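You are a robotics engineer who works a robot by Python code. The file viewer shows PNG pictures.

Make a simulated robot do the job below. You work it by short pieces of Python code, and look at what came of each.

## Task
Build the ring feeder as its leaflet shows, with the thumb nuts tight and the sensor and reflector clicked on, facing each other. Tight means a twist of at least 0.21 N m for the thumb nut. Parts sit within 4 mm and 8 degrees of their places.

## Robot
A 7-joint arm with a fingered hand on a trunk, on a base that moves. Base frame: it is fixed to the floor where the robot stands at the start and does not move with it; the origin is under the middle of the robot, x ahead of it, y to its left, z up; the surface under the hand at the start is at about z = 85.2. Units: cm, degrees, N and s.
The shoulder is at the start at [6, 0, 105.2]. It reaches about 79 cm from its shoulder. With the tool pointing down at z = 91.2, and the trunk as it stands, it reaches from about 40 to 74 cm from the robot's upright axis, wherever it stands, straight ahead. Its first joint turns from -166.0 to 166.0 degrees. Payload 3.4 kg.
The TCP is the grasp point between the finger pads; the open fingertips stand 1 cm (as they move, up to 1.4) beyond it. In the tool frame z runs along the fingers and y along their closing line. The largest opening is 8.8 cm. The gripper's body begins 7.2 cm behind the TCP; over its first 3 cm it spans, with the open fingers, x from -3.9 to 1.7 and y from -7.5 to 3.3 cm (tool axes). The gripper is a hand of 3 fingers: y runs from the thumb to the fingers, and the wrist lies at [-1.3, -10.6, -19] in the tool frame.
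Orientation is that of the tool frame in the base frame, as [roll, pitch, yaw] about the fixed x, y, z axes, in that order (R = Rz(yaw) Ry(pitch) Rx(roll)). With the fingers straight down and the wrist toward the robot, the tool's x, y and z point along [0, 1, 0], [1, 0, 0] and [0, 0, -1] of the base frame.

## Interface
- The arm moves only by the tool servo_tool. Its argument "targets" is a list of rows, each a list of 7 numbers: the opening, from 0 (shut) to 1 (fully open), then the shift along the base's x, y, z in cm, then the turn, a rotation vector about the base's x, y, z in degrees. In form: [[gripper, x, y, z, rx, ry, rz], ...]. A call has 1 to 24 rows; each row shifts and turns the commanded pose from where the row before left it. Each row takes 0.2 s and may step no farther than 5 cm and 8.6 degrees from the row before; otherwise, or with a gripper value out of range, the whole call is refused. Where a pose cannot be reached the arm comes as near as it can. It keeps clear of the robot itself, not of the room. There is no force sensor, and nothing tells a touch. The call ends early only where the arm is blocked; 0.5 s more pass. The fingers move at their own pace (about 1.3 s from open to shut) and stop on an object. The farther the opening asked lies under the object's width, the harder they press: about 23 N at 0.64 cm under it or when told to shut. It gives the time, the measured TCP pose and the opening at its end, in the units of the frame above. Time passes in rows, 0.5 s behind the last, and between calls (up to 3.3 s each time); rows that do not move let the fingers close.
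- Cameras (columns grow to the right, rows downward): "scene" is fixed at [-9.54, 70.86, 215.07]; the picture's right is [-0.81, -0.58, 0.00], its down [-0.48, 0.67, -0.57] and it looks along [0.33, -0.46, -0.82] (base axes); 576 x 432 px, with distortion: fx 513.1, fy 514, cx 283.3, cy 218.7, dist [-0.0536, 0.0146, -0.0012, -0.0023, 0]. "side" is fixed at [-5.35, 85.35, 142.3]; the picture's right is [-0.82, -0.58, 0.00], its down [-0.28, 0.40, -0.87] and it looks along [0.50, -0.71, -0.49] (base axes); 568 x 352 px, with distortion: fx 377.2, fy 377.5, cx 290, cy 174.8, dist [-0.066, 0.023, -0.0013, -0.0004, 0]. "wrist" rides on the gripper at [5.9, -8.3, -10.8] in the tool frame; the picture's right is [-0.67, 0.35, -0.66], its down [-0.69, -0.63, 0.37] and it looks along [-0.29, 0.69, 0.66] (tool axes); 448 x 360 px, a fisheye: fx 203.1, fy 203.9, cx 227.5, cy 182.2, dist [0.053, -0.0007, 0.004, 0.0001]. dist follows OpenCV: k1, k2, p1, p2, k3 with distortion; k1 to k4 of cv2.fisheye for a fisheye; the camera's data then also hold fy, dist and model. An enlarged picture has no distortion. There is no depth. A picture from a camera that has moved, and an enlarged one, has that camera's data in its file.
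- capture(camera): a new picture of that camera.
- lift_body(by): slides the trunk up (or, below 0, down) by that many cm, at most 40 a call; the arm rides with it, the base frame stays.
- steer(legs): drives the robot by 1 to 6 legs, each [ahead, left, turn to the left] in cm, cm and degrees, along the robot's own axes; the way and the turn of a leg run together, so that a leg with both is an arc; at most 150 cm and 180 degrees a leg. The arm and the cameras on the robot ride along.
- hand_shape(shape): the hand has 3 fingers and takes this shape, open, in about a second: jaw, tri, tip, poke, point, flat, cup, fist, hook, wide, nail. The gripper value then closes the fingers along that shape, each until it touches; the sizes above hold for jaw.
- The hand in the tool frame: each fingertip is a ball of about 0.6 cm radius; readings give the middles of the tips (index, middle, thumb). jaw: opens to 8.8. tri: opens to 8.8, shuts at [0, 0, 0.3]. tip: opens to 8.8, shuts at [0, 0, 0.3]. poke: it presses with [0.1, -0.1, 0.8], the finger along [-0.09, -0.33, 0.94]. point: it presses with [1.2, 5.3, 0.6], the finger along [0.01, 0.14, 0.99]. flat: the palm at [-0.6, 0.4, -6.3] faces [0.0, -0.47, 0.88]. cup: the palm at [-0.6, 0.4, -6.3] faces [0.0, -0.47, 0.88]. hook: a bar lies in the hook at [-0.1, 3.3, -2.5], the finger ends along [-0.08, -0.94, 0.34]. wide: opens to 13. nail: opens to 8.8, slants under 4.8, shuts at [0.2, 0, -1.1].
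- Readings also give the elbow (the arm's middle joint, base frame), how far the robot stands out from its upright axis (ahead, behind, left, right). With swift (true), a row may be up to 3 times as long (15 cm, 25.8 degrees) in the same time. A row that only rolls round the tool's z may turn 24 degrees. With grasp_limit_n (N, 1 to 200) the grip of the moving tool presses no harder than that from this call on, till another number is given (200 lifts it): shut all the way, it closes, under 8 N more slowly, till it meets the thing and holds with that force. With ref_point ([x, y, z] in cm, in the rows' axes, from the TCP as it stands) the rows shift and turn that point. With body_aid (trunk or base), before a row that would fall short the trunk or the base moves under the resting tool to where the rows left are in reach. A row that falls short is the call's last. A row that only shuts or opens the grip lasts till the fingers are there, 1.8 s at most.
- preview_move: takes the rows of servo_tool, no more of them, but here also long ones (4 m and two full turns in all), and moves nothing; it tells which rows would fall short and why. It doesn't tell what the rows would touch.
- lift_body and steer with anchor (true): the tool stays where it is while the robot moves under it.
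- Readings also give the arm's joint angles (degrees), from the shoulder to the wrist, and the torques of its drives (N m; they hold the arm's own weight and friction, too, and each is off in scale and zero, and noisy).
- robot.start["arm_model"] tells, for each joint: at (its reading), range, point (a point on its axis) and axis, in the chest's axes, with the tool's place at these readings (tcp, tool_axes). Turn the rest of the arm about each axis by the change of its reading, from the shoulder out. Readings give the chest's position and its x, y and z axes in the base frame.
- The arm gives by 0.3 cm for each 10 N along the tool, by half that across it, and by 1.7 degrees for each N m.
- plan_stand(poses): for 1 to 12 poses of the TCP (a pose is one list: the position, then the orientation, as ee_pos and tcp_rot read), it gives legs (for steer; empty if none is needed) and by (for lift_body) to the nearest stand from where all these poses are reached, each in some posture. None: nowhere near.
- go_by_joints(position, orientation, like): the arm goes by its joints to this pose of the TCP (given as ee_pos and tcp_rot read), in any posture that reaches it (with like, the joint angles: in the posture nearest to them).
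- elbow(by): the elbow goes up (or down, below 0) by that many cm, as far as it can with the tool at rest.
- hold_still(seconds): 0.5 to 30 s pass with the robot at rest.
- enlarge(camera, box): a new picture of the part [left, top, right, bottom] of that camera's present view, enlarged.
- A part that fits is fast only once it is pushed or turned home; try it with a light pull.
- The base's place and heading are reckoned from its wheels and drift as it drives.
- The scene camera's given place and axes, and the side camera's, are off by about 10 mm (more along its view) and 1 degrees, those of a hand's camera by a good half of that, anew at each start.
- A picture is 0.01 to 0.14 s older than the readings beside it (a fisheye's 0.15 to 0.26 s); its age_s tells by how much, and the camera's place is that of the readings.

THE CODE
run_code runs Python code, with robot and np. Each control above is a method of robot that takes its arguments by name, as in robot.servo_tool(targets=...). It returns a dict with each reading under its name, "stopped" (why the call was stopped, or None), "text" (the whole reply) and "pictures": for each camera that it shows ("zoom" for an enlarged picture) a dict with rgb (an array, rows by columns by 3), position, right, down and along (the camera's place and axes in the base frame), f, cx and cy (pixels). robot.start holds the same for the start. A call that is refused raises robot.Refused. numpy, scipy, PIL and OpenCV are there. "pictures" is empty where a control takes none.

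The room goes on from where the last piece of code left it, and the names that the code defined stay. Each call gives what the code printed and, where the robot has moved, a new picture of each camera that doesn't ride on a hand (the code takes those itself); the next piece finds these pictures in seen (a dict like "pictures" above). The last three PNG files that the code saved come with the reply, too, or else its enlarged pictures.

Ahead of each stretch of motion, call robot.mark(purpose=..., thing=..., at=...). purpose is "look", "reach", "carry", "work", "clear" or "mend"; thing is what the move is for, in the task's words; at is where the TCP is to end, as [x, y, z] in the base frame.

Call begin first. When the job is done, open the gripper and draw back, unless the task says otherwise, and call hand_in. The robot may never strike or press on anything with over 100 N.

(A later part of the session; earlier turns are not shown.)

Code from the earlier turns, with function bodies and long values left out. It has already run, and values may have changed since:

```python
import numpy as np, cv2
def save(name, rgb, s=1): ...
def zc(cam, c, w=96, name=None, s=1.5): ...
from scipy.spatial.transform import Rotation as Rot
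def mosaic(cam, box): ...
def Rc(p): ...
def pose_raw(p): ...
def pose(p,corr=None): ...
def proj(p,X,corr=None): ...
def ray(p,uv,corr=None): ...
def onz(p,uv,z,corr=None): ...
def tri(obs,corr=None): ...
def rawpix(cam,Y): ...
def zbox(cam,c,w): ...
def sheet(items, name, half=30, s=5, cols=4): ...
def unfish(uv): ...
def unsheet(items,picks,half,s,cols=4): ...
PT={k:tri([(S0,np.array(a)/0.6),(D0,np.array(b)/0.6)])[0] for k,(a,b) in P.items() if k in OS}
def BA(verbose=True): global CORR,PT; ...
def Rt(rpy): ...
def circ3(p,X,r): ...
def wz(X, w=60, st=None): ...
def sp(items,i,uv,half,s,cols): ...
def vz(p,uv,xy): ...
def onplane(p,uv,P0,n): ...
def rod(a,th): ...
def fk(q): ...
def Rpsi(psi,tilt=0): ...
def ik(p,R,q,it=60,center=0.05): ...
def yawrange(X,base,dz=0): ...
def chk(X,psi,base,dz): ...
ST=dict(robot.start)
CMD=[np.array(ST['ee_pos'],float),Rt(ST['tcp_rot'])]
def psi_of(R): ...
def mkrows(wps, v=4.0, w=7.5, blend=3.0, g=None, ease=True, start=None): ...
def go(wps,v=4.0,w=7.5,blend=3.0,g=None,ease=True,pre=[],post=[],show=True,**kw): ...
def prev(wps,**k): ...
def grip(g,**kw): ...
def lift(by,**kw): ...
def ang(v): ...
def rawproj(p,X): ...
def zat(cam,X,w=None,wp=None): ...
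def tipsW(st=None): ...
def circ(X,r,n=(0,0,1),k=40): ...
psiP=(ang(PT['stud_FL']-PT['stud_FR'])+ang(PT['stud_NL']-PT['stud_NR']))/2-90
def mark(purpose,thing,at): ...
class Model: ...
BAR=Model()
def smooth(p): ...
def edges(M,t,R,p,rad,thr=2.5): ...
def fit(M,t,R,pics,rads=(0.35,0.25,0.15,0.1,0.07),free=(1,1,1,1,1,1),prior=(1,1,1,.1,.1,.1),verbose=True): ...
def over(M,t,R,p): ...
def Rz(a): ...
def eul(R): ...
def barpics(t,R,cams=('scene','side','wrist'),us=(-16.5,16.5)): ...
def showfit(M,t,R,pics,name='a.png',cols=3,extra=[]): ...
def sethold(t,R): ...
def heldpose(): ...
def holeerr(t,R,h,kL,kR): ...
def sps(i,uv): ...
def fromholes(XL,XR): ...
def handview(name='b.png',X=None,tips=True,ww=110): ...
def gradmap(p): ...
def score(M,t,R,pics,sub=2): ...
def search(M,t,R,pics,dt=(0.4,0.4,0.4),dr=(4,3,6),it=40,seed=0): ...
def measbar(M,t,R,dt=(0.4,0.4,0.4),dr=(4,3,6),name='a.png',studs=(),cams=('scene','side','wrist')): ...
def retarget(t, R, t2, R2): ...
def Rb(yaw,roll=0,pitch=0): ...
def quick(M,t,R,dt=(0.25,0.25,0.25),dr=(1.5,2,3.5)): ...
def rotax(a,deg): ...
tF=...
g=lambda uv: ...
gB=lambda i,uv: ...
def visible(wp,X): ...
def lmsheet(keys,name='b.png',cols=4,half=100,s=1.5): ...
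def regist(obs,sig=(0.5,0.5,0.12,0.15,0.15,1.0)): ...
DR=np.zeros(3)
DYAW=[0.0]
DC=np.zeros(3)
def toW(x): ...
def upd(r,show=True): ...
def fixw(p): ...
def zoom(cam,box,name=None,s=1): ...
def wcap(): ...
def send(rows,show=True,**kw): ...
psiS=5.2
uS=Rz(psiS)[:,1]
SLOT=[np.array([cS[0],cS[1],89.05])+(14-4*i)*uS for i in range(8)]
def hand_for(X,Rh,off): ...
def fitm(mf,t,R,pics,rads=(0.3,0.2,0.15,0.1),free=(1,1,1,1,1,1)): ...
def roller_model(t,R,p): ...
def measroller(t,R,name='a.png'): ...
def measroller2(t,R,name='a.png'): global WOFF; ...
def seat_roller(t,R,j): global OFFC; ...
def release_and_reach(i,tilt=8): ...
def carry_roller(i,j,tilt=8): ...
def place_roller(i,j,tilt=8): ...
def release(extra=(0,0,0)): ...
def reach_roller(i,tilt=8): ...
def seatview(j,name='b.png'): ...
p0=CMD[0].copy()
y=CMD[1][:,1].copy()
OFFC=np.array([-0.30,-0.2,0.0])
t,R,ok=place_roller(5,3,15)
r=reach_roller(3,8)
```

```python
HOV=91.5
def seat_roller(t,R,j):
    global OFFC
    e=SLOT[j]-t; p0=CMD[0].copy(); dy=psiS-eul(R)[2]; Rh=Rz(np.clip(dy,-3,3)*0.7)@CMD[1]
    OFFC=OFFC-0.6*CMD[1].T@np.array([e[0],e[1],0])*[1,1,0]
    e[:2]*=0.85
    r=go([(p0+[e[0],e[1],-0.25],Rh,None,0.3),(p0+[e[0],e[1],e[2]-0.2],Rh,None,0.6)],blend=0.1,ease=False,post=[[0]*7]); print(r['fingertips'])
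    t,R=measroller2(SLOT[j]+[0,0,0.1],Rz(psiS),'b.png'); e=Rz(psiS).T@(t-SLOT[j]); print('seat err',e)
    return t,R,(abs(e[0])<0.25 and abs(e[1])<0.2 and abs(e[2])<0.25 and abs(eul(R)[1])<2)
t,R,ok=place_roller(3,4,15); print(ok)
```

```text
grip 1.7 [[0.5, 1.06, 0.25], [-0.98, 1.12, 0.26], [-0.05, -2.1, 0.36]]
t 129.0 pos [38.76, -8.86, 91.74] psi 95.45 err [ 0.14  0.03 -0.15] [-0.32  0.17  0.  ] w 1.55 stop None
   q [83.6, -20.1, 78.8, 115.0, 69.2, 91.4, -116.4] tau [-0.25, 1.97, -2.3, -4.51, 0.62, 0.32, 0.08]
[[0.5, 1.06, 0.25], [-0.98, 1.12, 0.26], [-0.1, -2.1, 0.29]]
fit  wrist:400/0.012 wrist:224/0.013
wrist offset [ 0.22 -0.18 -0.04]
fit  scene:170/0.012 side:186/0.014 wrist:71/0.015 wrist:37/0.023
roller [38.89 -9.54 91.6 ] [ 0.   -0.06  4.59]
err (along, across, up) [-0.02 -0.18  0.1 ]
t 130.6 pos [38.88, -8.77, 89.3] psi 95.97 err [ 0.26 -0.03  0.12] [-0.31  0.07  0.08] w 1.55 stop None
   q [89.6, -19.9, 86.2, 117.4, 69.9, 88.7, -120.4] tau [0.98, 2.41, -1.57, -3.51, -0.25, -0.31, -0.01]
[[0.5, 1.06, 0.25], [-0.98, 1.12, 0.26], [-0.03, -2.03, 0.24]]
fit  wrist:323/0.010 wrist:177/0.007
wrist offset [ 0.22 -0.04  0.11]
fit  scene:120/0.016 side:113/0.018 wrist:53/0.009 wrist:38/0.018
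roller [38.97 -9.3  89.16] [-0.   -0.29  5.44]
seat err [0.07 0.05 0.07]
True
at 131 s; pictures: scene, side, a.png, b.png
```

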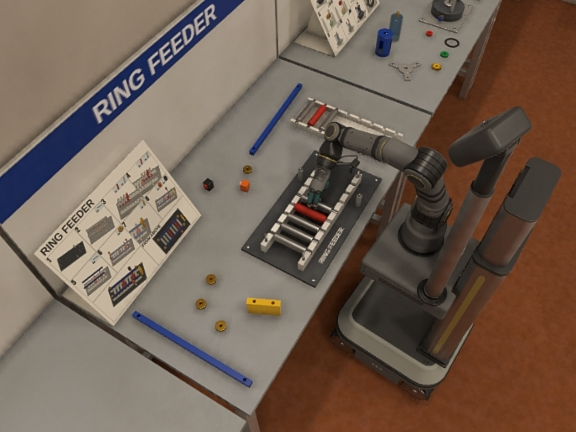

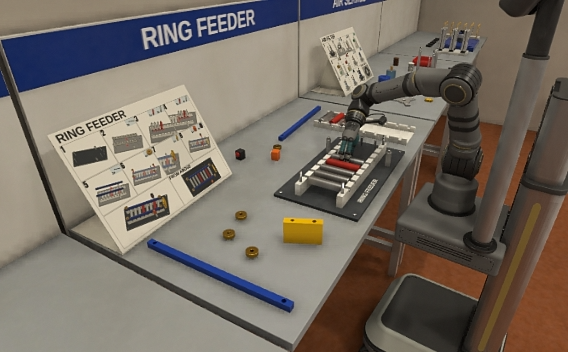

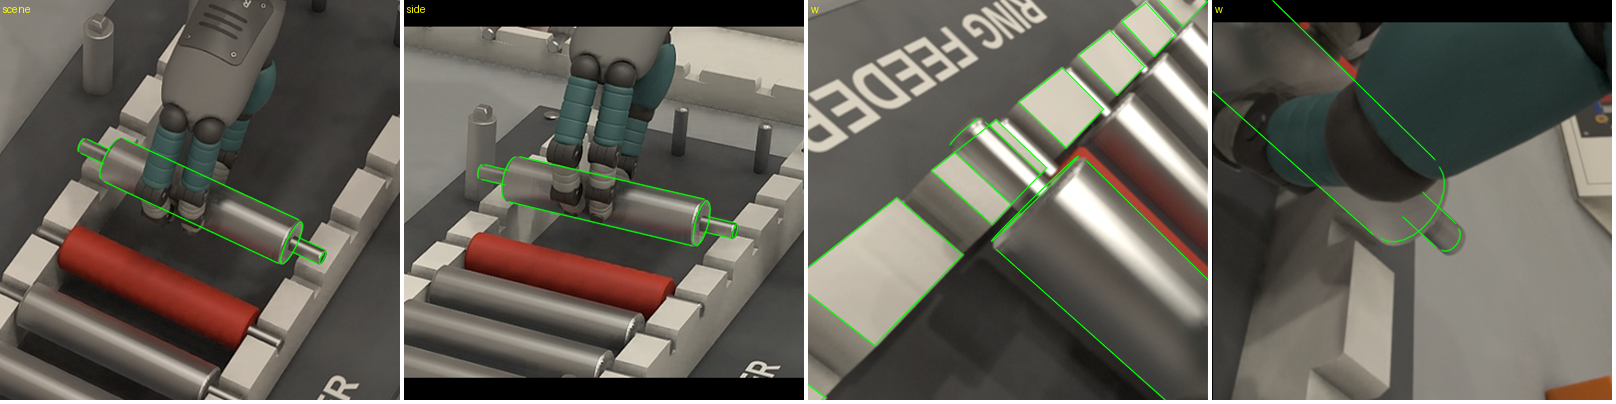

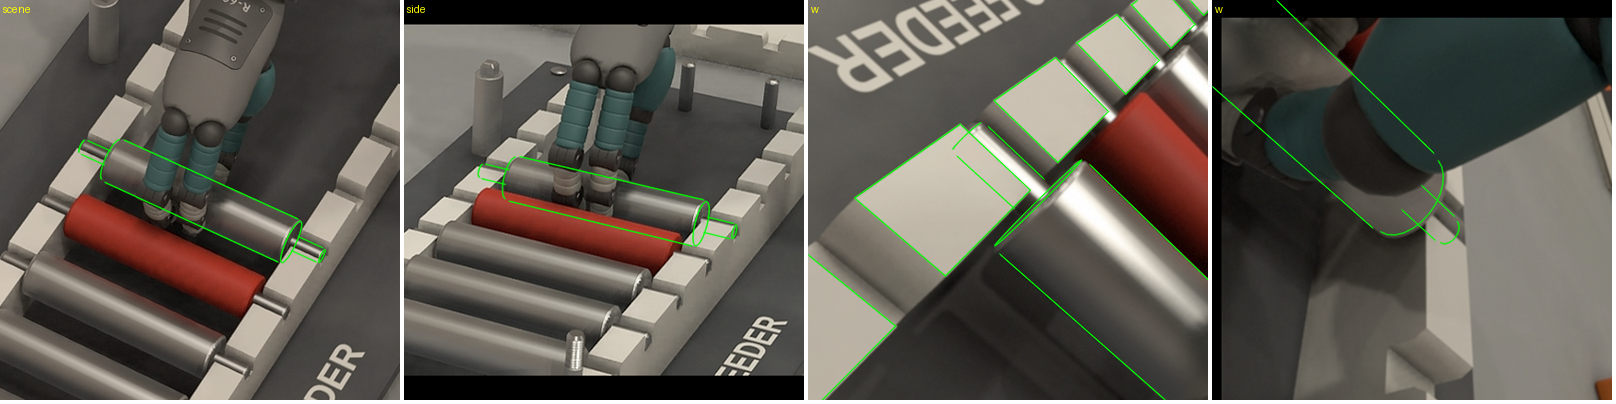

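```python
release(); r=reach_roller(2,8)
seatview(4,'c.png')
t,R,ok=place_roller(2,5,15); print(ok)
```

```text
t 135.9 pos [56.44, -42.6, 87.33] psi 5.1 err [-0.1   0.2  -0.07] [-0.01  0.1  -0.1 ] w 2.99 stop None
   q [148.5, -33.6, 104.2, 101.8, 80.9, 55.4, -80.0] tau [-0.35, 6.8, -2.64, -3.74, 0.36, -0.25, 0.03]
grip 1.84 [[0.49, 1.2, 0.41], [-0.92, 1.29, 0.27], [-0.01, -1.9, 0.22]]
t 141.4 pos [39.15, -12.75, 91.74] psi 95.29 err [ 0.16  0.02 -0.18] [-0.14  0.39 -0.1 ] w 1.62 stop None
   q [89.7, -14.9, 80.6, 114.6, 63.2, 92.1, -119.0] tau [-0.2, 1.57, -1.74, -4.86, 0.59, 0.39, 0.1]
[[0.49, 1.2, 0.41], [-0.92, 1.29, 0.27], [0.03, -1.86, 0.3]]
fit  wrist:469/0.011 wrist:227/0.007
wrist offset [0.19 0.05 0.1 ]
fit  scene:155/0.020 side:163/0.015 wrist:67/0.006 wrist:54/0.030
roller [ 39.45 -13.26  91.46] [0.   0.34 6.28]
err (along, across, up) [ 0.19  0.07 -0.04]
t 142.9 pos [39.06, -12.98, 89.25] psi 94.82 err [ 0.23 -0.13 -0.1 ] [-0.22  0.28  0.16] w 1.61 stop None
   q [93.9, -13.2, 86.2, 117.9, 62.6, 87.8, -121.8] tau [0.61, 1.53, -0.85, -3.86, 0.02, -0.19, 0.06]
[[0.48, 1.31, 0.45], [-0.88, 1.41, 0.29], [0.0, -1.85, 0.27]]
fit  wrist:316/0.011 wrist:166/0.009
wrist offset [ 0.22 -0.23  0.1 ]
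fit  scene:137/0.015 side:145/0.013 wrist:52/0.011 wrist:44/0.024
roller [ 39.28 -13.36  89.1 ] [-0.    0.08  5.08]
seat err [ 0.02 -0.01  0.01]
True
at 143 s; pictures: scene, side, c.png, a.png, b.png
```

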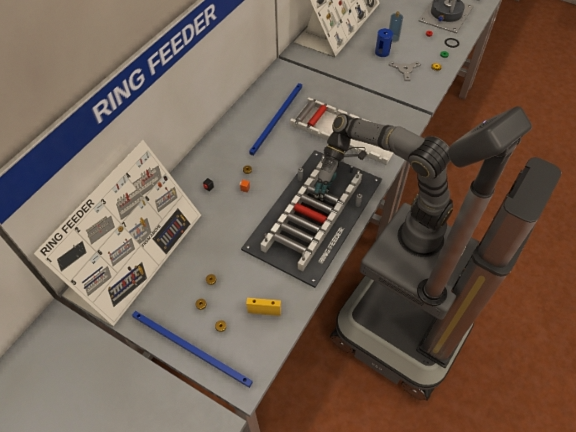

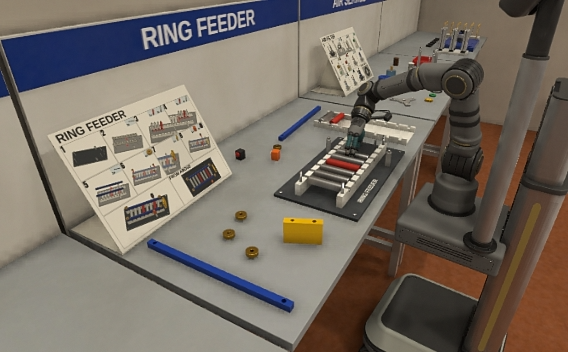

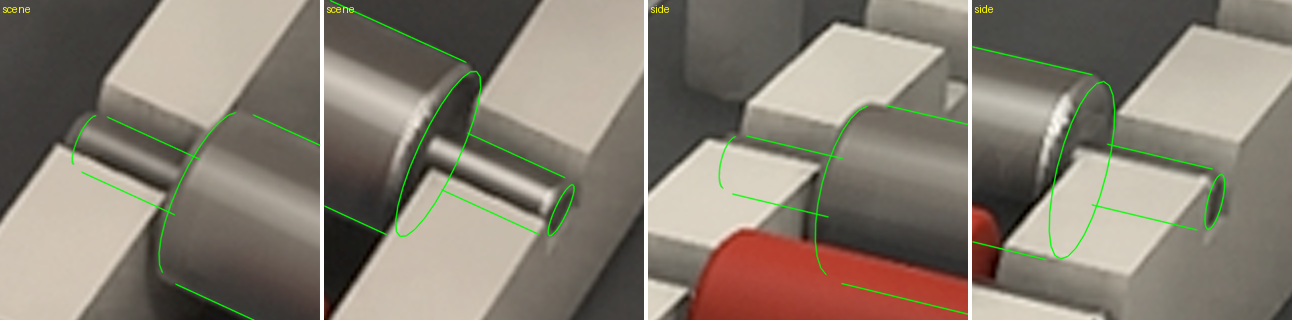

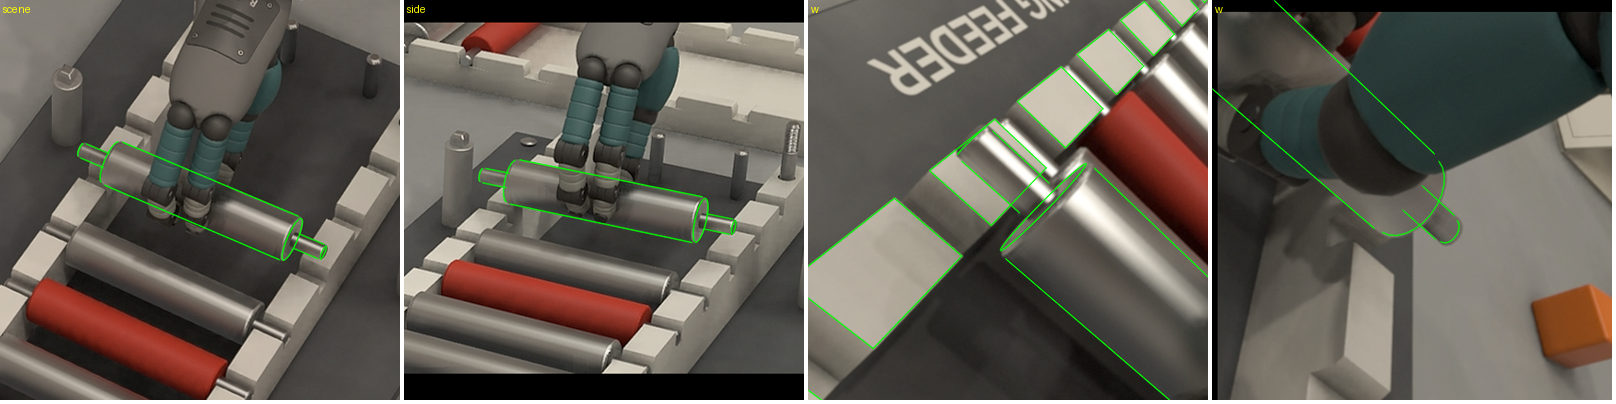

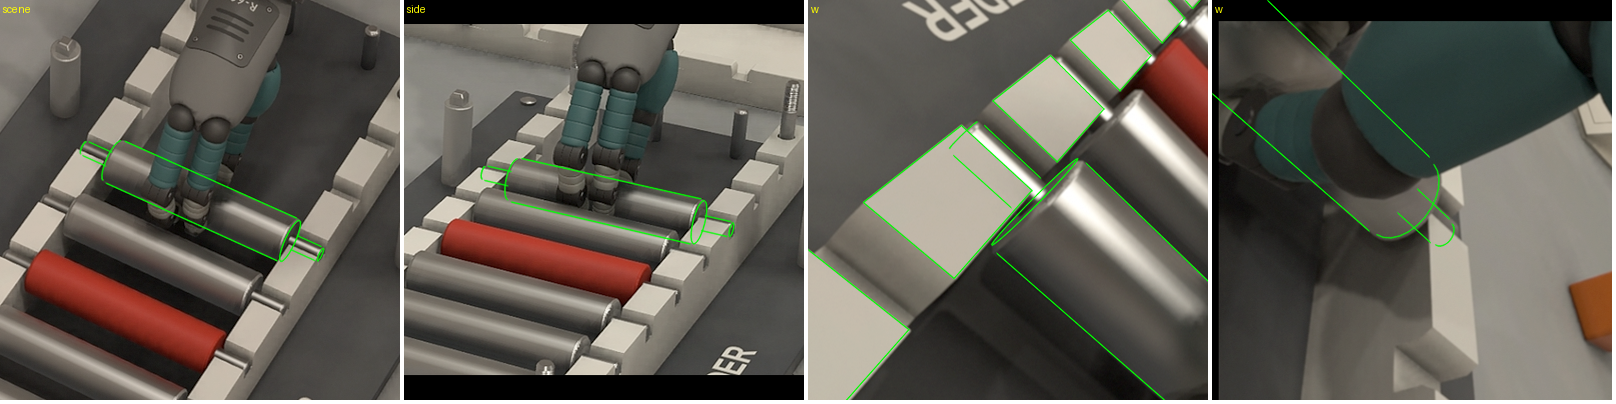

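```python
release(); r=reach_roller(1,8)
seatview(5,'c.png')
t,R,ok=place_roller(1,6,15); print(ok)
```

```text
t 148.4 pos [61.33, -42.36, 87.35] psi 5.1 err [ 0.22  0.02 -0.05] [ 0.03 -0.3  -0.1 ] w 2.9 stop None
   q [154.9, -42.8, 107.9, 90.3, 85.8, 58.0, -74.4] tau [-0.8, 8.25, -2.65, -3.44, 0.44, -0.17, 0.04]
grip 1.55 [[0.53, 1.01, 0.33], [-0.89, 1.09, 0.35], [0.0, -2.03, 0.24]]
t 154.2 pos [39.38, -16.74, 91.77] psi 95.27 err [ 0.14  0.07 -0.14] [-0.01  0.1  -0.2 ] w 1.54 stop None
   q [107.1, 2.0, 99.6, 113.3, 48.7, 84.7, -115.2] tau [0.04, 0.83, 0.08, -4.83, 0.62, 0.37, 0.05]
[[0.53, 1.01, 0.33], [-0.89, 1.09, 0.35], [0.0, -2.03, 0.24]]
fit  wrist:405/0.009 wrist:213/0.010
wrist offset [0.16 0.1  0.04]
fit  scene:186/0.011 side:188/0.020 wrist:62/0.035 wrist:69/0.020
roller [ 39.46 -17.44  91.71] [ 0.   -1.3   4.85]
err (along, across, up) [-0.17 -0.1   0.21]
t 155.8 pos [39.59, -16.53, 89.04] psi 95.83 err [ 0.22  0.18 -0.05] [ 0.01 -0.1   0.06] w 1.5 stop None
   q [113.0, -9.5, 100.6, 115.9, 57.3, 89.4, -125.0] tau [1.0, 1.14, -0.73, -3.25, -0.42, -0.22, -0.04]
[[0.53, 1.01, 0.33], [-0.89, 1.09, 0.35], [0.0, -2.03, 0.24]]
fit  wrist:355/0.010 wrist:149/0.010
wrist offset [ 0.08 -0.12  0.15]
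fit  scene:156/0.012 side:140/0.017 wrist:54/0.015 wrist:53/0.020
roller [ 39.54 -17.33  89.12] [ 0.   -0.51  5.28]
seat err [-0.09  0.    0.03]
True
at 156 s; pictures: scene, side, c.png, a.png, b.png
```

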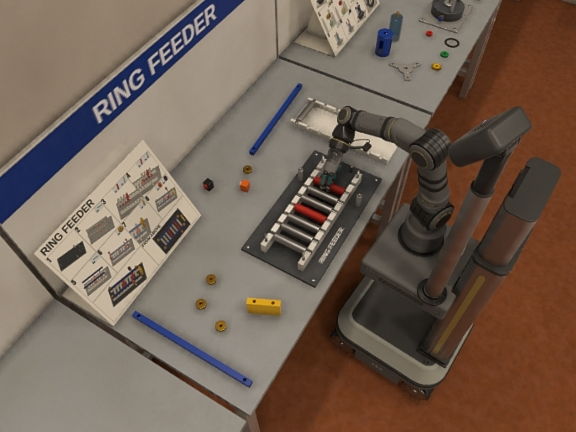

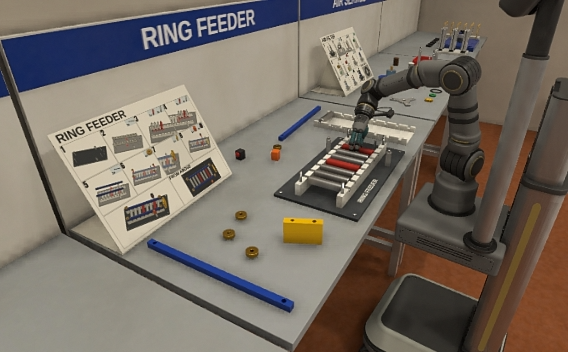

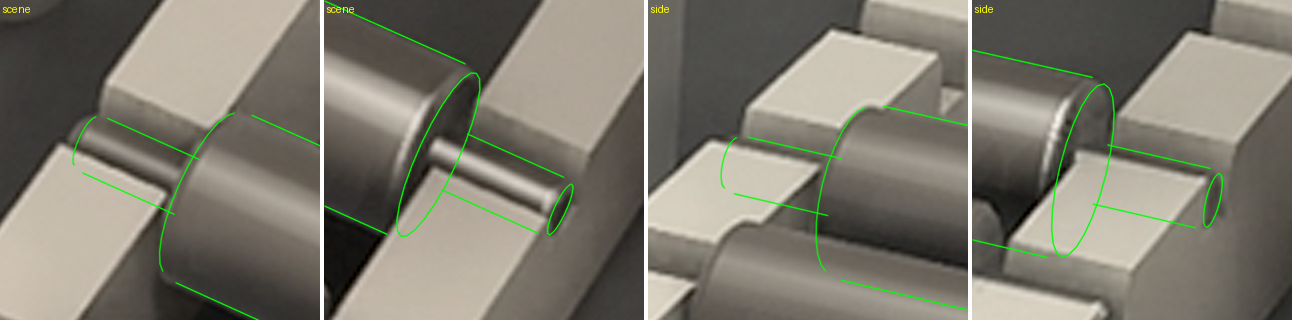

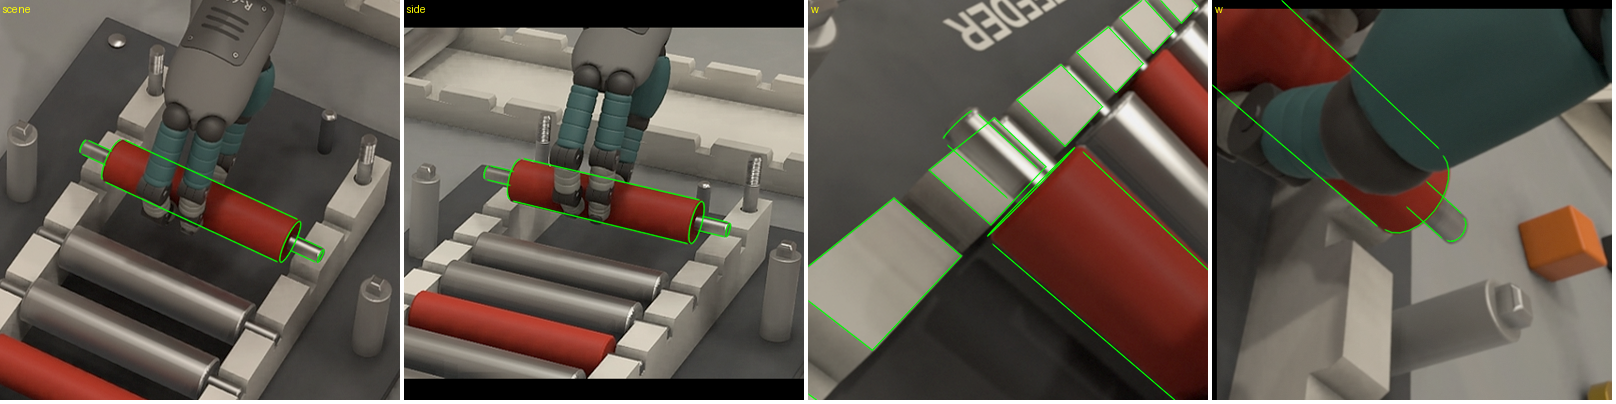

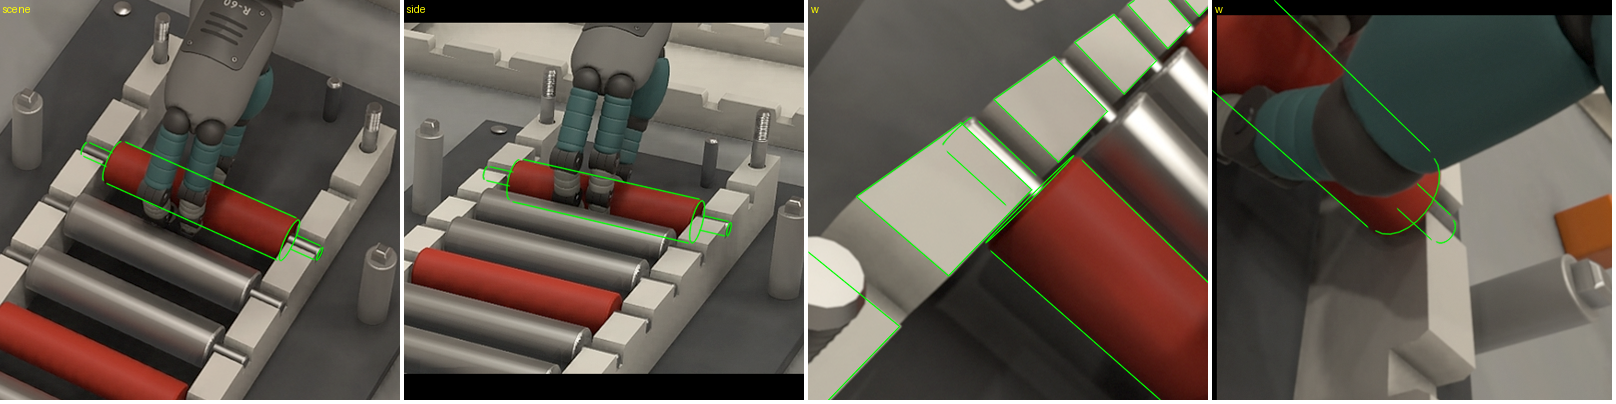

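```python
release(); r=reach_roller(0,8)
seatview(6,'c.png')
t,R,ok=place_roller(0,7,15); print(ok)
```

```text
t 161.2 pos [65.85, -41.89, 87.11] psi 5.09 err [ 0.18  0.07 -0.29] [ 0.08  0.21 -0.1 ] w 3.13 stop None
   q [160.5, -52.1, 108.6, 76.5, 89.3, 60.7, -66.2] tau [-0.1, 10.83, -4.15, -3.31, 0.46, -0.25, 0.04]
grip 1.81 [[0.56, 1.22, 0.31], [-0.91, 1.26, 0.23], [-0.02, -1.88, 0.19]]
t 166.9 pos [40.09, -20.82, 91.7] psi 95.5 err [ 0.39 -0.1  -0.22] [-0.2  -0.02 -0.  ] w 1.67 stop None
   q [121.3, -9.7, 101.5, 110.3, 54.2, 96.9, -125.0] tau [-0.12, 3.36, -1.0, -4.84, 0.5, 0.38, 0.11]
[[0.54, 1.13, 0.27], [-1.0, 1.19, 0.29], [-0.02, -1.88, 0.19]]
fit  wrist:423/0.012 wrist:163/0.011
wrist offset [ 0.06 -0.29  0.08]
fit  scene:169/0.015 side:151/0.014 wrist:65/0.014 wrist:27/0.017
roller [ 39.99 -21.44  91.68] [0.   0.65 5.44]
err (along, across, up) [-0.01 -0.13  0.18]
t 168.5 pos [39.97, -20.71, 89.07] psi 95.4 err [ 0.28 -0.09 -0.06] [-0.1  -0.01  0.06] w 1.65 stop None
   q [124.8, -14.0, 103.8, 113.4, 57.0, 96.3, -130.4] tau [-0.35, 4.1, -1.05, -3.54, 0.17, 0.48, 0.05]
[[0.54, 1.13, 0.27], [-0.85, 1.06, 0.27], [-0.02, -1.88, 0.19]]
fit  wrist:314/0.010 wrist:127/0.010
wrist offset [ 0.17 -0.11 -0.08]
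fit  scene:133/0.017 side:111/0.021 wrist:69/0.011 wrist:53/0.019
roller [ 40.03 -21.32  89.07] [0.   0.31 5.47]
seat err [ 0.04 -0.01 -0.02]
True
at 169 s; pictures: scene, side, c.png, a.png, b.png
```

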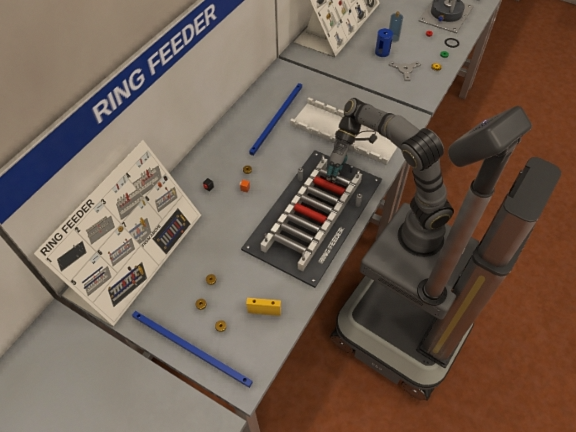

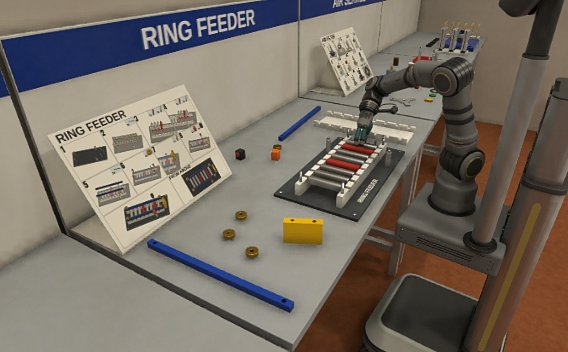

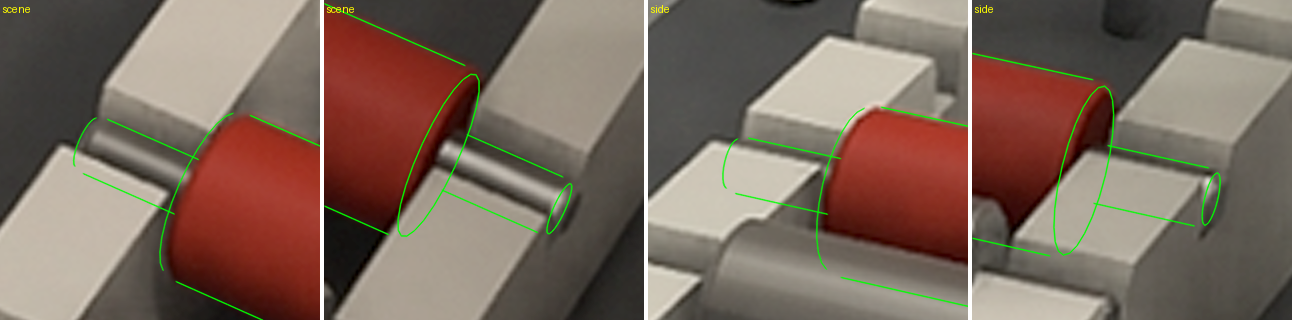

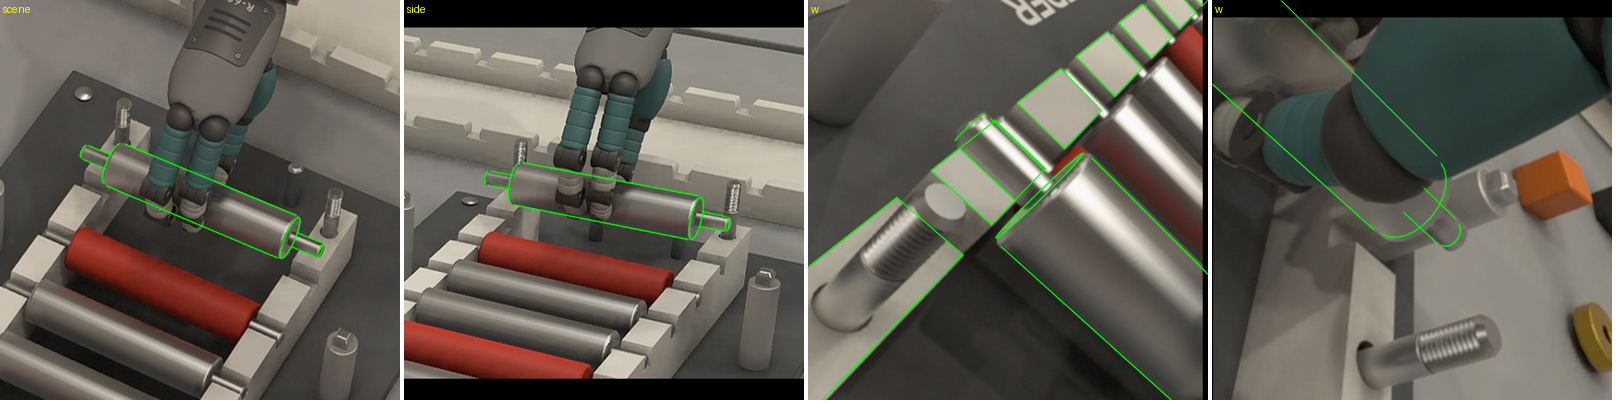

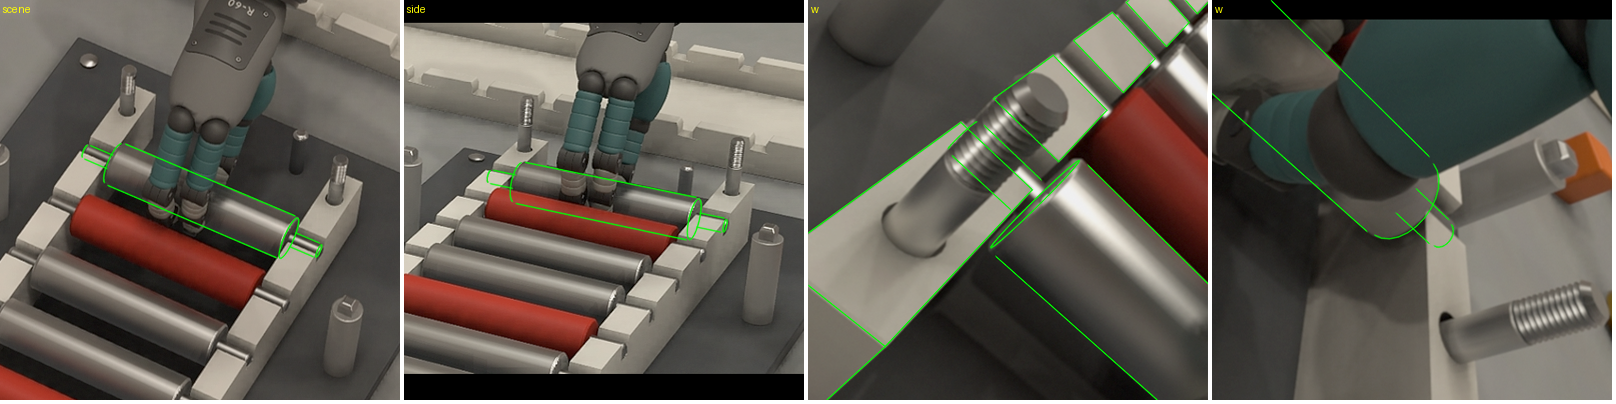

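```python
release()
r=lift(8)
cBA=(PT['barA_L']+PT['barA_R'])/2; yawBA=ang(PT['barA_L']-PT['barA_R'])
tA,RA=measbar(BAR,cBA,Rb(yawBA),dt=(0.2,0.2,0.1),dr=(0.5,0.3,0.5),cams=('scene','side'))
Rk=Rpsi(eul(RA)[2]-90); BH=np.array([-0.1,-0.2,0.35])
P_=hand_for(tA-[0,0,0.72],Rk,BH); print(P_)
wps=[((P_[0]-6,P_[1]+2,95),Rk,0.4,4.5),(P_+[0,0,4],Rk,None,3)]
rows=mkrows(wps,w=8.2); print(robot.preview_move(targets=rows)['text'])
print(robot.preview_move(targets=mkrows(wps+[(P_,Rk)],w=8.2))['text'])
it=[]
for cam in ('scene','side'):
    for j in (1,5):
        X=SLOT[j]-2*uS; p=zat(cam,X); it.append((cam,p,proj(p,X)))
sheet(it,'b.png',half=175,s=2,cols=2)
```

```text
t 171.4 pos [40.02, -20.98, 96.88] psi 95.4 err [ 0.3  -0.09 -0.25] [-0.2  -0.02  0.06] w 2.96 stop None
   q [126.6, -13.8, 105.4, 113.4, 56.6, 96.1, -130.6] tau [-0.35, 4.32, -1.29, -4.56, 0.26, 0.37, 0.11]
fit  scene:323/0.006 scene:304/0.007 side:521/0.007 side:475/0.007
all   [ 72.74 -34.89  86.7 ] [-0.27 -0.03 99.08]
fit  scene:324/0.006 scene:304/0.007 side:521/0.007 side:477/0.007
fixed [ 72.74 -34.89  86.7 ] [-0.27 -0.03 99.08]
[ 72.92 -34.76  86.33]
would fall short: row 14, 15 (row 14: joint 1 at its end (1 is at the shoulder); short by 0.5 cm and 0.0 degrees; another posture of the arm reaches the last pose; with body_aid the robot looks for a place from which the rows are in reach)
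fingertips at the last pose, as now bent (base frame): [[75.3, -33.9, 89.8], [75.5, -35.3, 89.8], [71.1, -35.1, 89.8]]
would fall short: row 14 (row 14: joint 1 at its end (1 is at the shoulder); short by 0.7 cm and 0.0 degrees; another posture of the arm reaches the last pose; with body_aid the robot looks for a place from which the rows are in reach)
fingertips at the last pose, as now bent (base frame): [[75.3, -34.0, 85.8], [75.5, -35.4, 85.8], [71.1, -35.2, 85.8]]
at 171 s; pictures: scene, side, a.png, b.png
```

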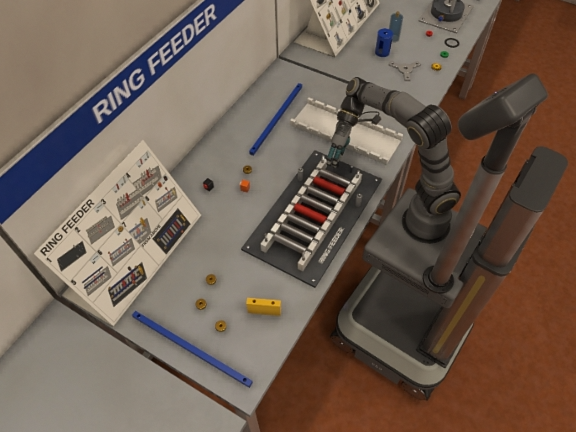

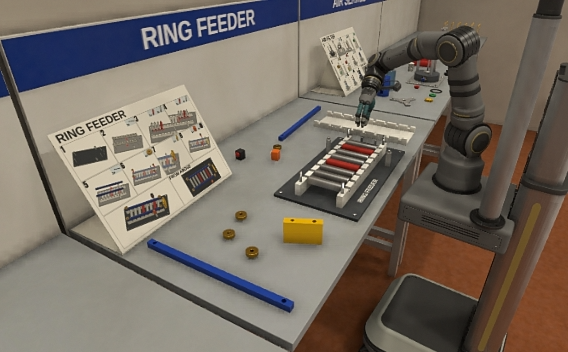

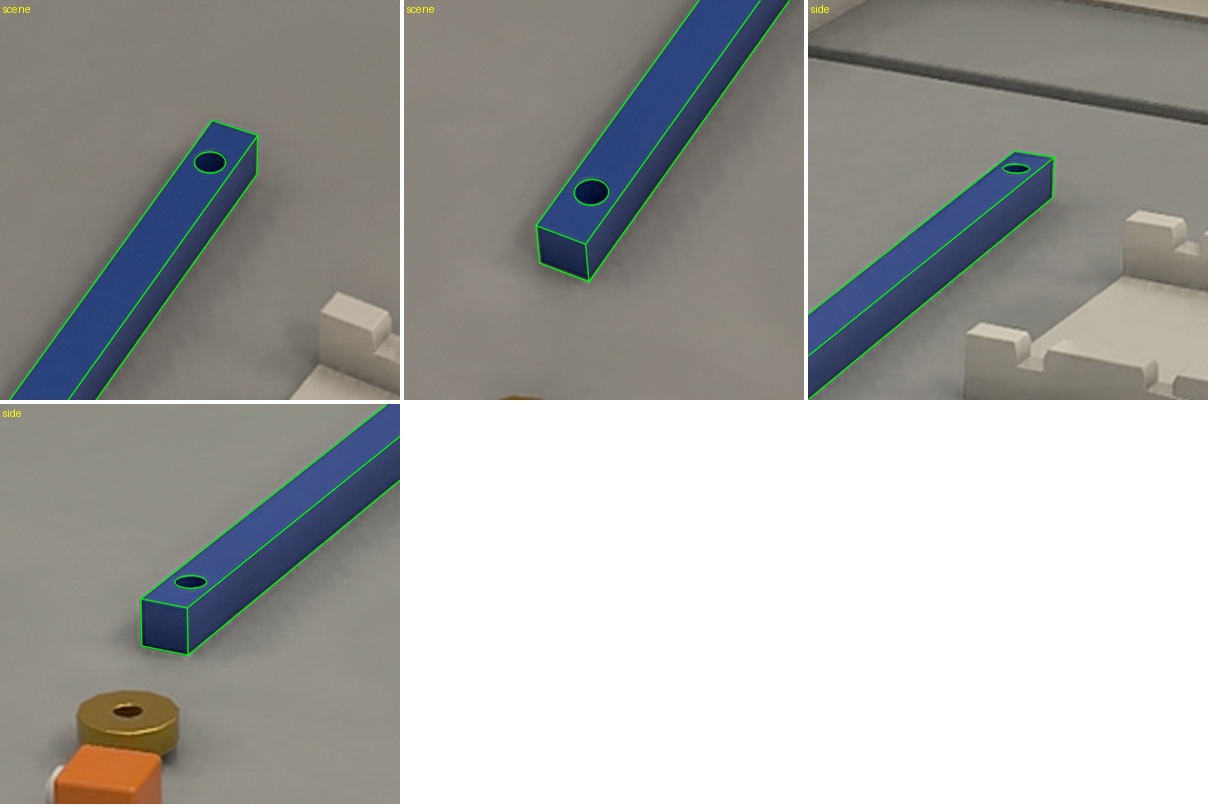

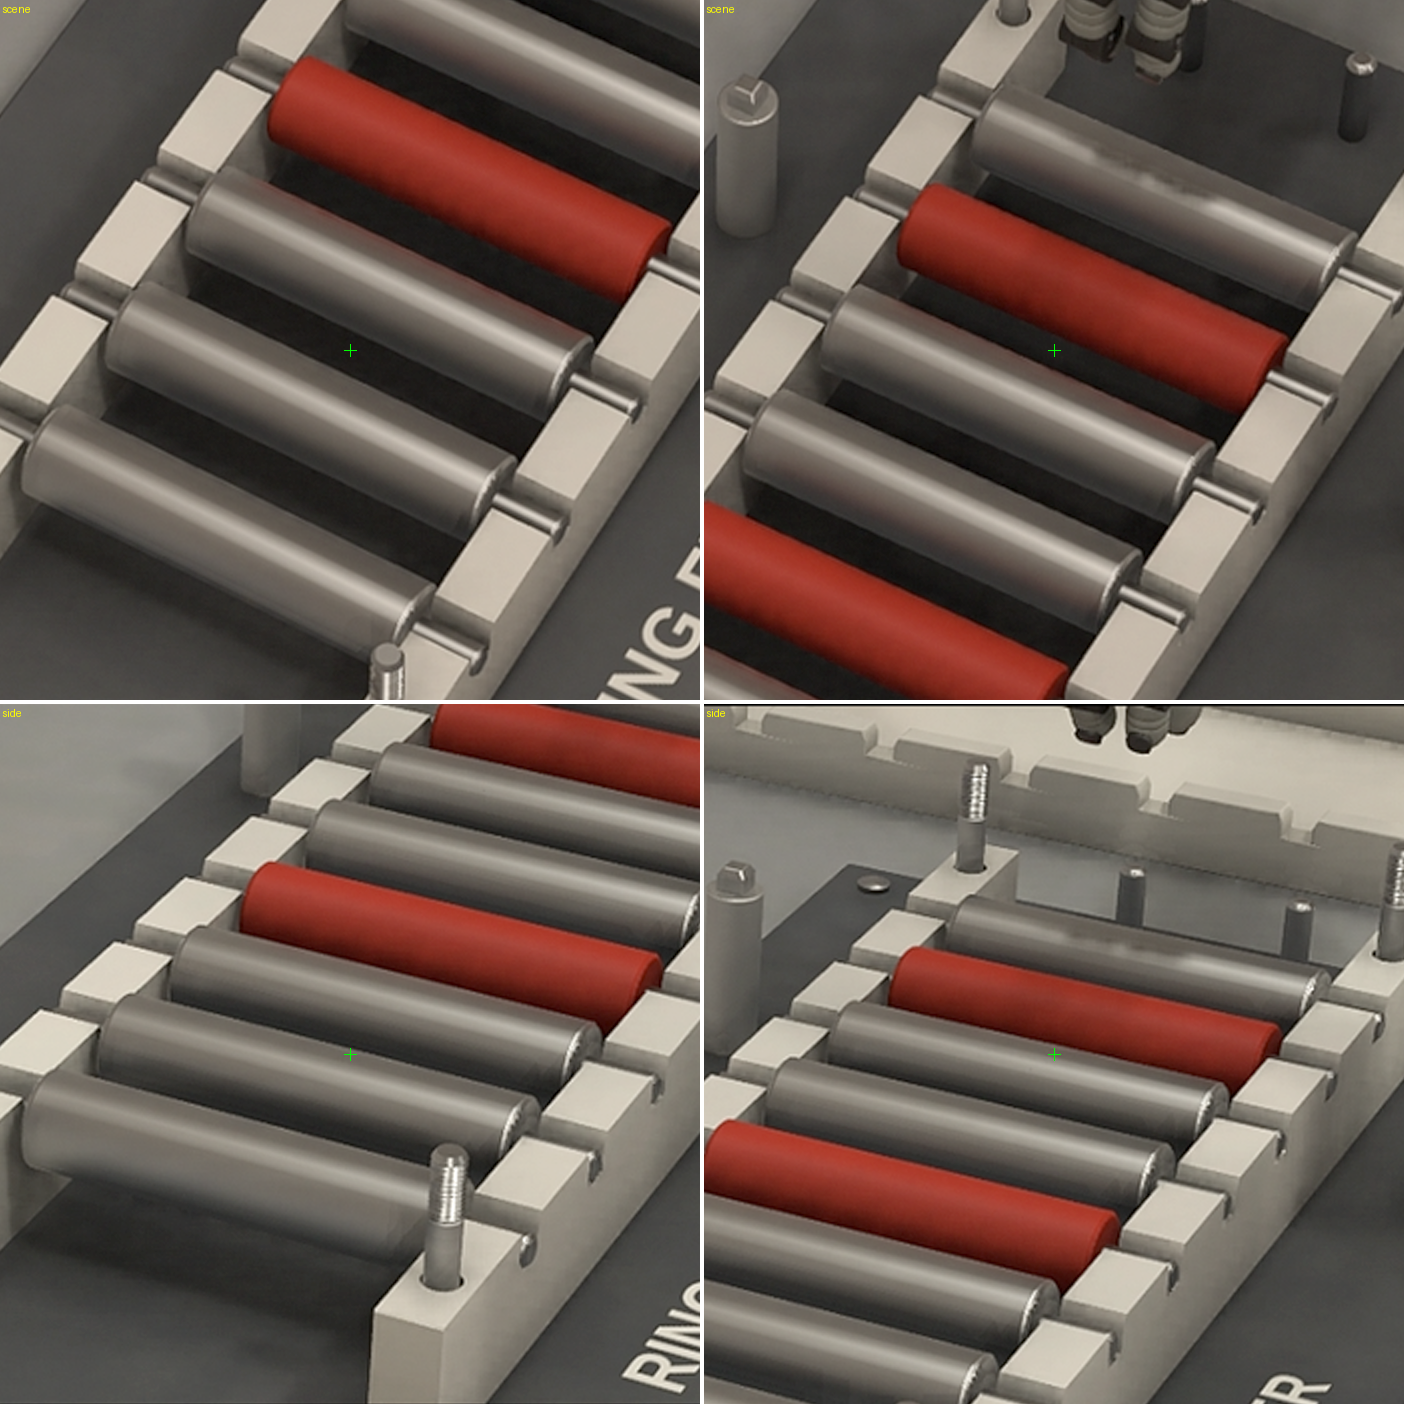

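```python
def chestT():
    c=np.array(ST['chest position']); A=np.array(ST['chest axes']).T; return toW(c),Rz(DYAW[0])@A
def ikW(p,R,q0,it=200):
    c,A=chestT(); return ik(A.T@(np.array(p)-c),A.T@R,np.radians(q0),it)
def fkW(q):
    c,A=chestT(); x,R,ps,ax=fk(q); return c+A@x,A@R,c+ps@A.T
pg=np.array([69.5,-34,96.0]); q1,e,a=ikW(pg,Rk,[13,40,7,60,10,45,-26]); print(np.degrees(q1),e,a)
qa=np.radians(ST['joint angles'])
for s in np.linspace(0,1,11):
    x,R,ps=fkW(qa+s*(q1-qa)); print(round(s,1),x,'cam',x+R@[5.9,-8.3,-10.8],'elbow',ps[3])
```

```text
[ 15.21  40.61   6.97  57.34  10.19  47.6  -24.77] 1.7296690385882172e-14 1.1557683060230853e-14
0.0 [ 40.09 -21.05  96.85] cam [ 35.23 -32.34 105.18] elbow [ 16.35 -23.29 123.31]
0.1 [ 42.17 -22.32 100.4 ] cam [ 35.88 -32.3  109.41] elbow [ 14.32 -24.78 123.96]
0.2 [ 44.25 -23.97 103.68] cam [ 36.43 -32.64 112.85] elbow [ 13.05 -26.84 124.26]
0.3 [ 46.48 -26.03 106.23] cam [ 37.31 -33.36 115.31] elbow [ 12.69 -29.19 124.22]
0.4 [ 49.03 -28.35 107.68] cam [ 38.84 -34.27 116.72] elbow [ 13.28 -31.53 123.84]
0.5 [ 51.98 -30.7  107.84] cam [ 41.21 -35.1  117.06] elbow [ 14.77 -33.55 123.13]
0.6 [ 55.29 -32.76 106.69] cam [ 44.39 -35.57 116.37] elbow [ 17.01 -34.97 122.12]
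0.7 [ 58.83 -34.29 104.46] cam [ 48.2  -35.39 114.76] elbow [ 19.77 -35.58 120.84]
0.8 [ 62.44 -35.1  101.56] cam [ 52.34 -34.39 112.42] elbow [ 22.79 -35.25 119.33]
0.9 [ 66.   -35.07  98.55] cam [ 56.5  -32.45 109.64] elbow [ 25.78 -33.95 117.63]
1.0 [ 69.5 -34.   96. ] cam [ 60.37 -29.48 106.8 ] elbow [ 28.44 -31.7  115.79]
at 171 s; pictures: none, as the robot has not moved
```

```python
def rpy(R): return [float(v) for v in Rot.from_matrix(R).as_euler('xyz',degrees=True)]
def gojoints(p,R,like):
    Q=Rz(-DYAW[0]); pr=Q@(np.array(p)-DR-DC)+DC
    r=robot.go_by_joints(position=[float(v) for v in pr],orientation=rpy(Q@R),like=[float(v) for v in like])
    CMD[0]=np.array(p,float); CMD[1]=R.copy(); return upd(r)
BH=np.array([0.08,-0.2,0.35]); P_=hand_for(tA-[0,0,0.72],Rk,BH)
mark('reach','blue bar',P_)
r=gojoints(pg,Rk,np.degrees(q1))
r=go([(P_+[0,0,3.2],Rk,0.4)],v=3,post=[[0.4]+[0]*6])
wp=wcap(); ws=[]
for u in (-16,-8,8,16):
    X=tA+RA@[u,0,-0.7]; p=zat('wrist',X,75,wp); p['X']=X; ws.append(p)
ta,_=search(BAR,tA,RA,ws,dt=(0.5,0.5,0.4),dr=(1e-3,1e-3,1e-3),it=20)
ta,Ra=fit(BAR,ta,RA,ws,rads=(0.2,0.15,0.1,0.07),free=(1,1,1,0,0,1)); print('apparent',ta,eul(Ra),'true hand',np.array(ST['ee_pos'])+tA-ta,'CMD',CMD[0])
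showfit(BAR,ta,Ra,ws,cols=4)
```

```text
t 174.7 pos [69.52, -34.12, 96.1] psi 9.2 err [ 0.02 -0.12  0.1 ] [-0.03  0.2   0.12] w 2.96 stop None
   q [15.3, 41.5, 7.3, 55.8, 9.6, 48.5, -24.6] tau [0.39, -13.69, 0.84, -5.08, 0.18, -0.52, 0.02]
t 176.0 pos [73.03, -35.02, 89.36] psi 9.3 err [ 0.08 -0.08 -0.17] [-0.05  0.3   0.22] w 3.37 stop None
   q [14.7, 55.6, 7.2, 44.1, 9.3, 46.3, -25.9] tau [-0.08, -14.38, 0.63, -5.45, 0.13, -0.49, 0.04]
fit  wrist:172/0.004 wrist:137/0.002 wrist:88/0.003 wrist:139/0.006
apparent [ 72.93 -34.52  86.65] [-0.27 -0.03 99.26] true hand [ 72.84 -35.4   89.41] CMD [ 72.95 -34.94  89.53]
at 176 s; pictures: scene, side, a.png
```

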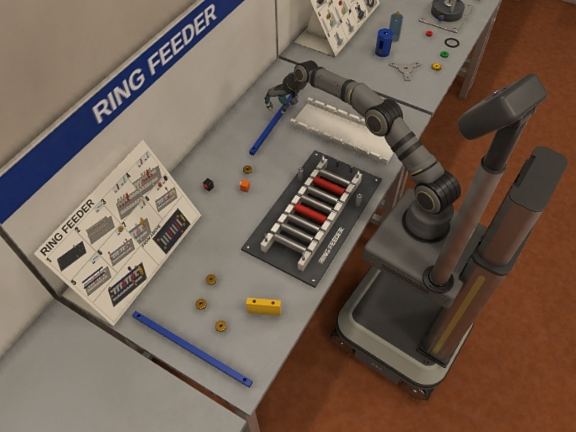

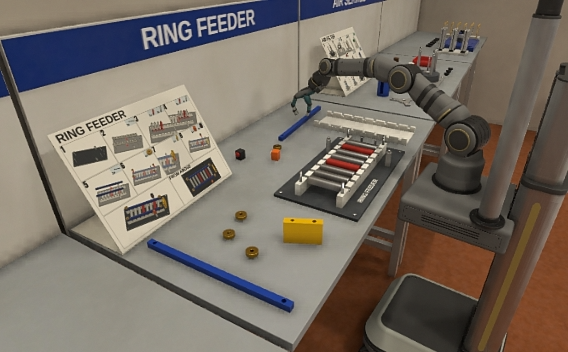

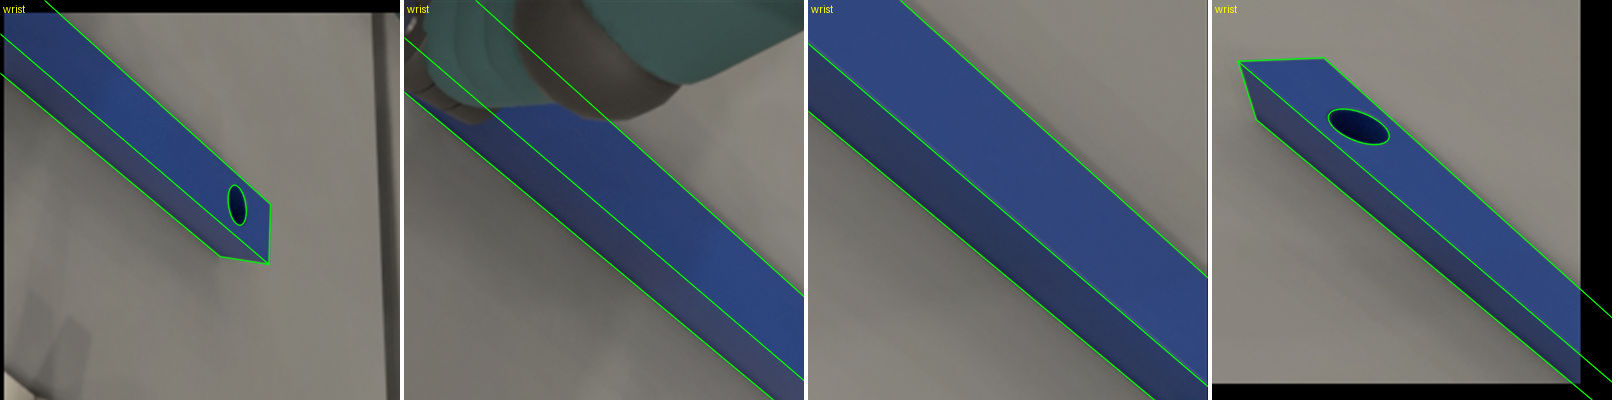

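```python
true=np.array(ST['ee_pos'])+tA-ta
DR[:]=DR+(tA-ta); CMD[0]=true.copy()
r=go([(P_+[0,0,1.6],Rk,None,1.5),(P_+[0,0,0.04],Rk,None,1.0)],blend=0.5)
r=grip(0.0,grasp_limit_n=8); print(r['fingertips'])
sethold(tA,RA)
SF=('stud_FL','stud_FR')
tgt=np.array([tF[0],tF[1],92.91+1.56+2.2])
p,Rh=retarget(tA,RA,tgt,Rb(psiP+90,-0.27,0))
mark('carry','blue bar',p-[0,0,5.4]); p0=CMD[0].copy()
wps=[(p0+[-0.5,0,4],CMD[1],None,1.5),((64,-27,97.5),Rh,None,2.8)]
r=go(wps,blend=4); print(r['fingertips'])
t,R=heldpose()
t,R=measbar(BAR,t,R,dt=(0.4,0.4,0.5),dr=(6,7,6),cams=('scene','side'))
```

```text
t 177.3 pos [72.94, -34.84, 86.45] psi 9.3 err [-0.01  0.1   0.08] [-0.03  0.2   0.22] w 3.37 stop None
   q [14.5, 57.0, 7.5, 47.0, 9.5, 42.0, -26.5] tau [0.23, -15.13, 0.8, -5.06, 0.13, -0.51, 0.02]
t 179.2 pos [72.94, -34.84, 86.47] psi 9.3 err [-0.01  0.1   0.1 ] [-0.03  0.2   0.22] w 1.02 stop None
   q [14.5, 57.0, 7.5, 47.0, 9.5, 41.9, -26.5] tau [0.34, -14.72, 0.7, -5.15, 0.08, -0.39, 0.06]
[[0.51, 1.04, 0.39], [-0.86, 1.16, 0.3], [0.03, -1.17, 0.33]]
t 181.5 pos [63.9, -26.99, 97.83] psi 5.1 err [-0.1   0.01  0.33] [-0.19  0.18 -0.03] w 1.04 stop None
   q [4.7, 23.2, 3.2, 80.7, 4.5, 39.5, -9.7] tau [-0.15, -11.69, -0.01, -5.8, 0.0, -0.49, 0.1]
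[[0.55, 1.13, 0.32], [-0.86, 1.16, 0.3], [-0.03, -1.33, 0.37]]
fit  scene:118/0.016 scene:279/0.010 side:488/0.006 side:489/0.006
all   [ 64.14 -26.85  97.85] [ 0.17 -0.87 95.11]
fit  scene:114/0.016 scene:280/0.011 side:488/0.006 side:493/0.006
fixed [ 64.14 -26.85  97.85] [ 0.17 -0.87 95.11]
at 182 s; pictures: scene, side, a.png
```

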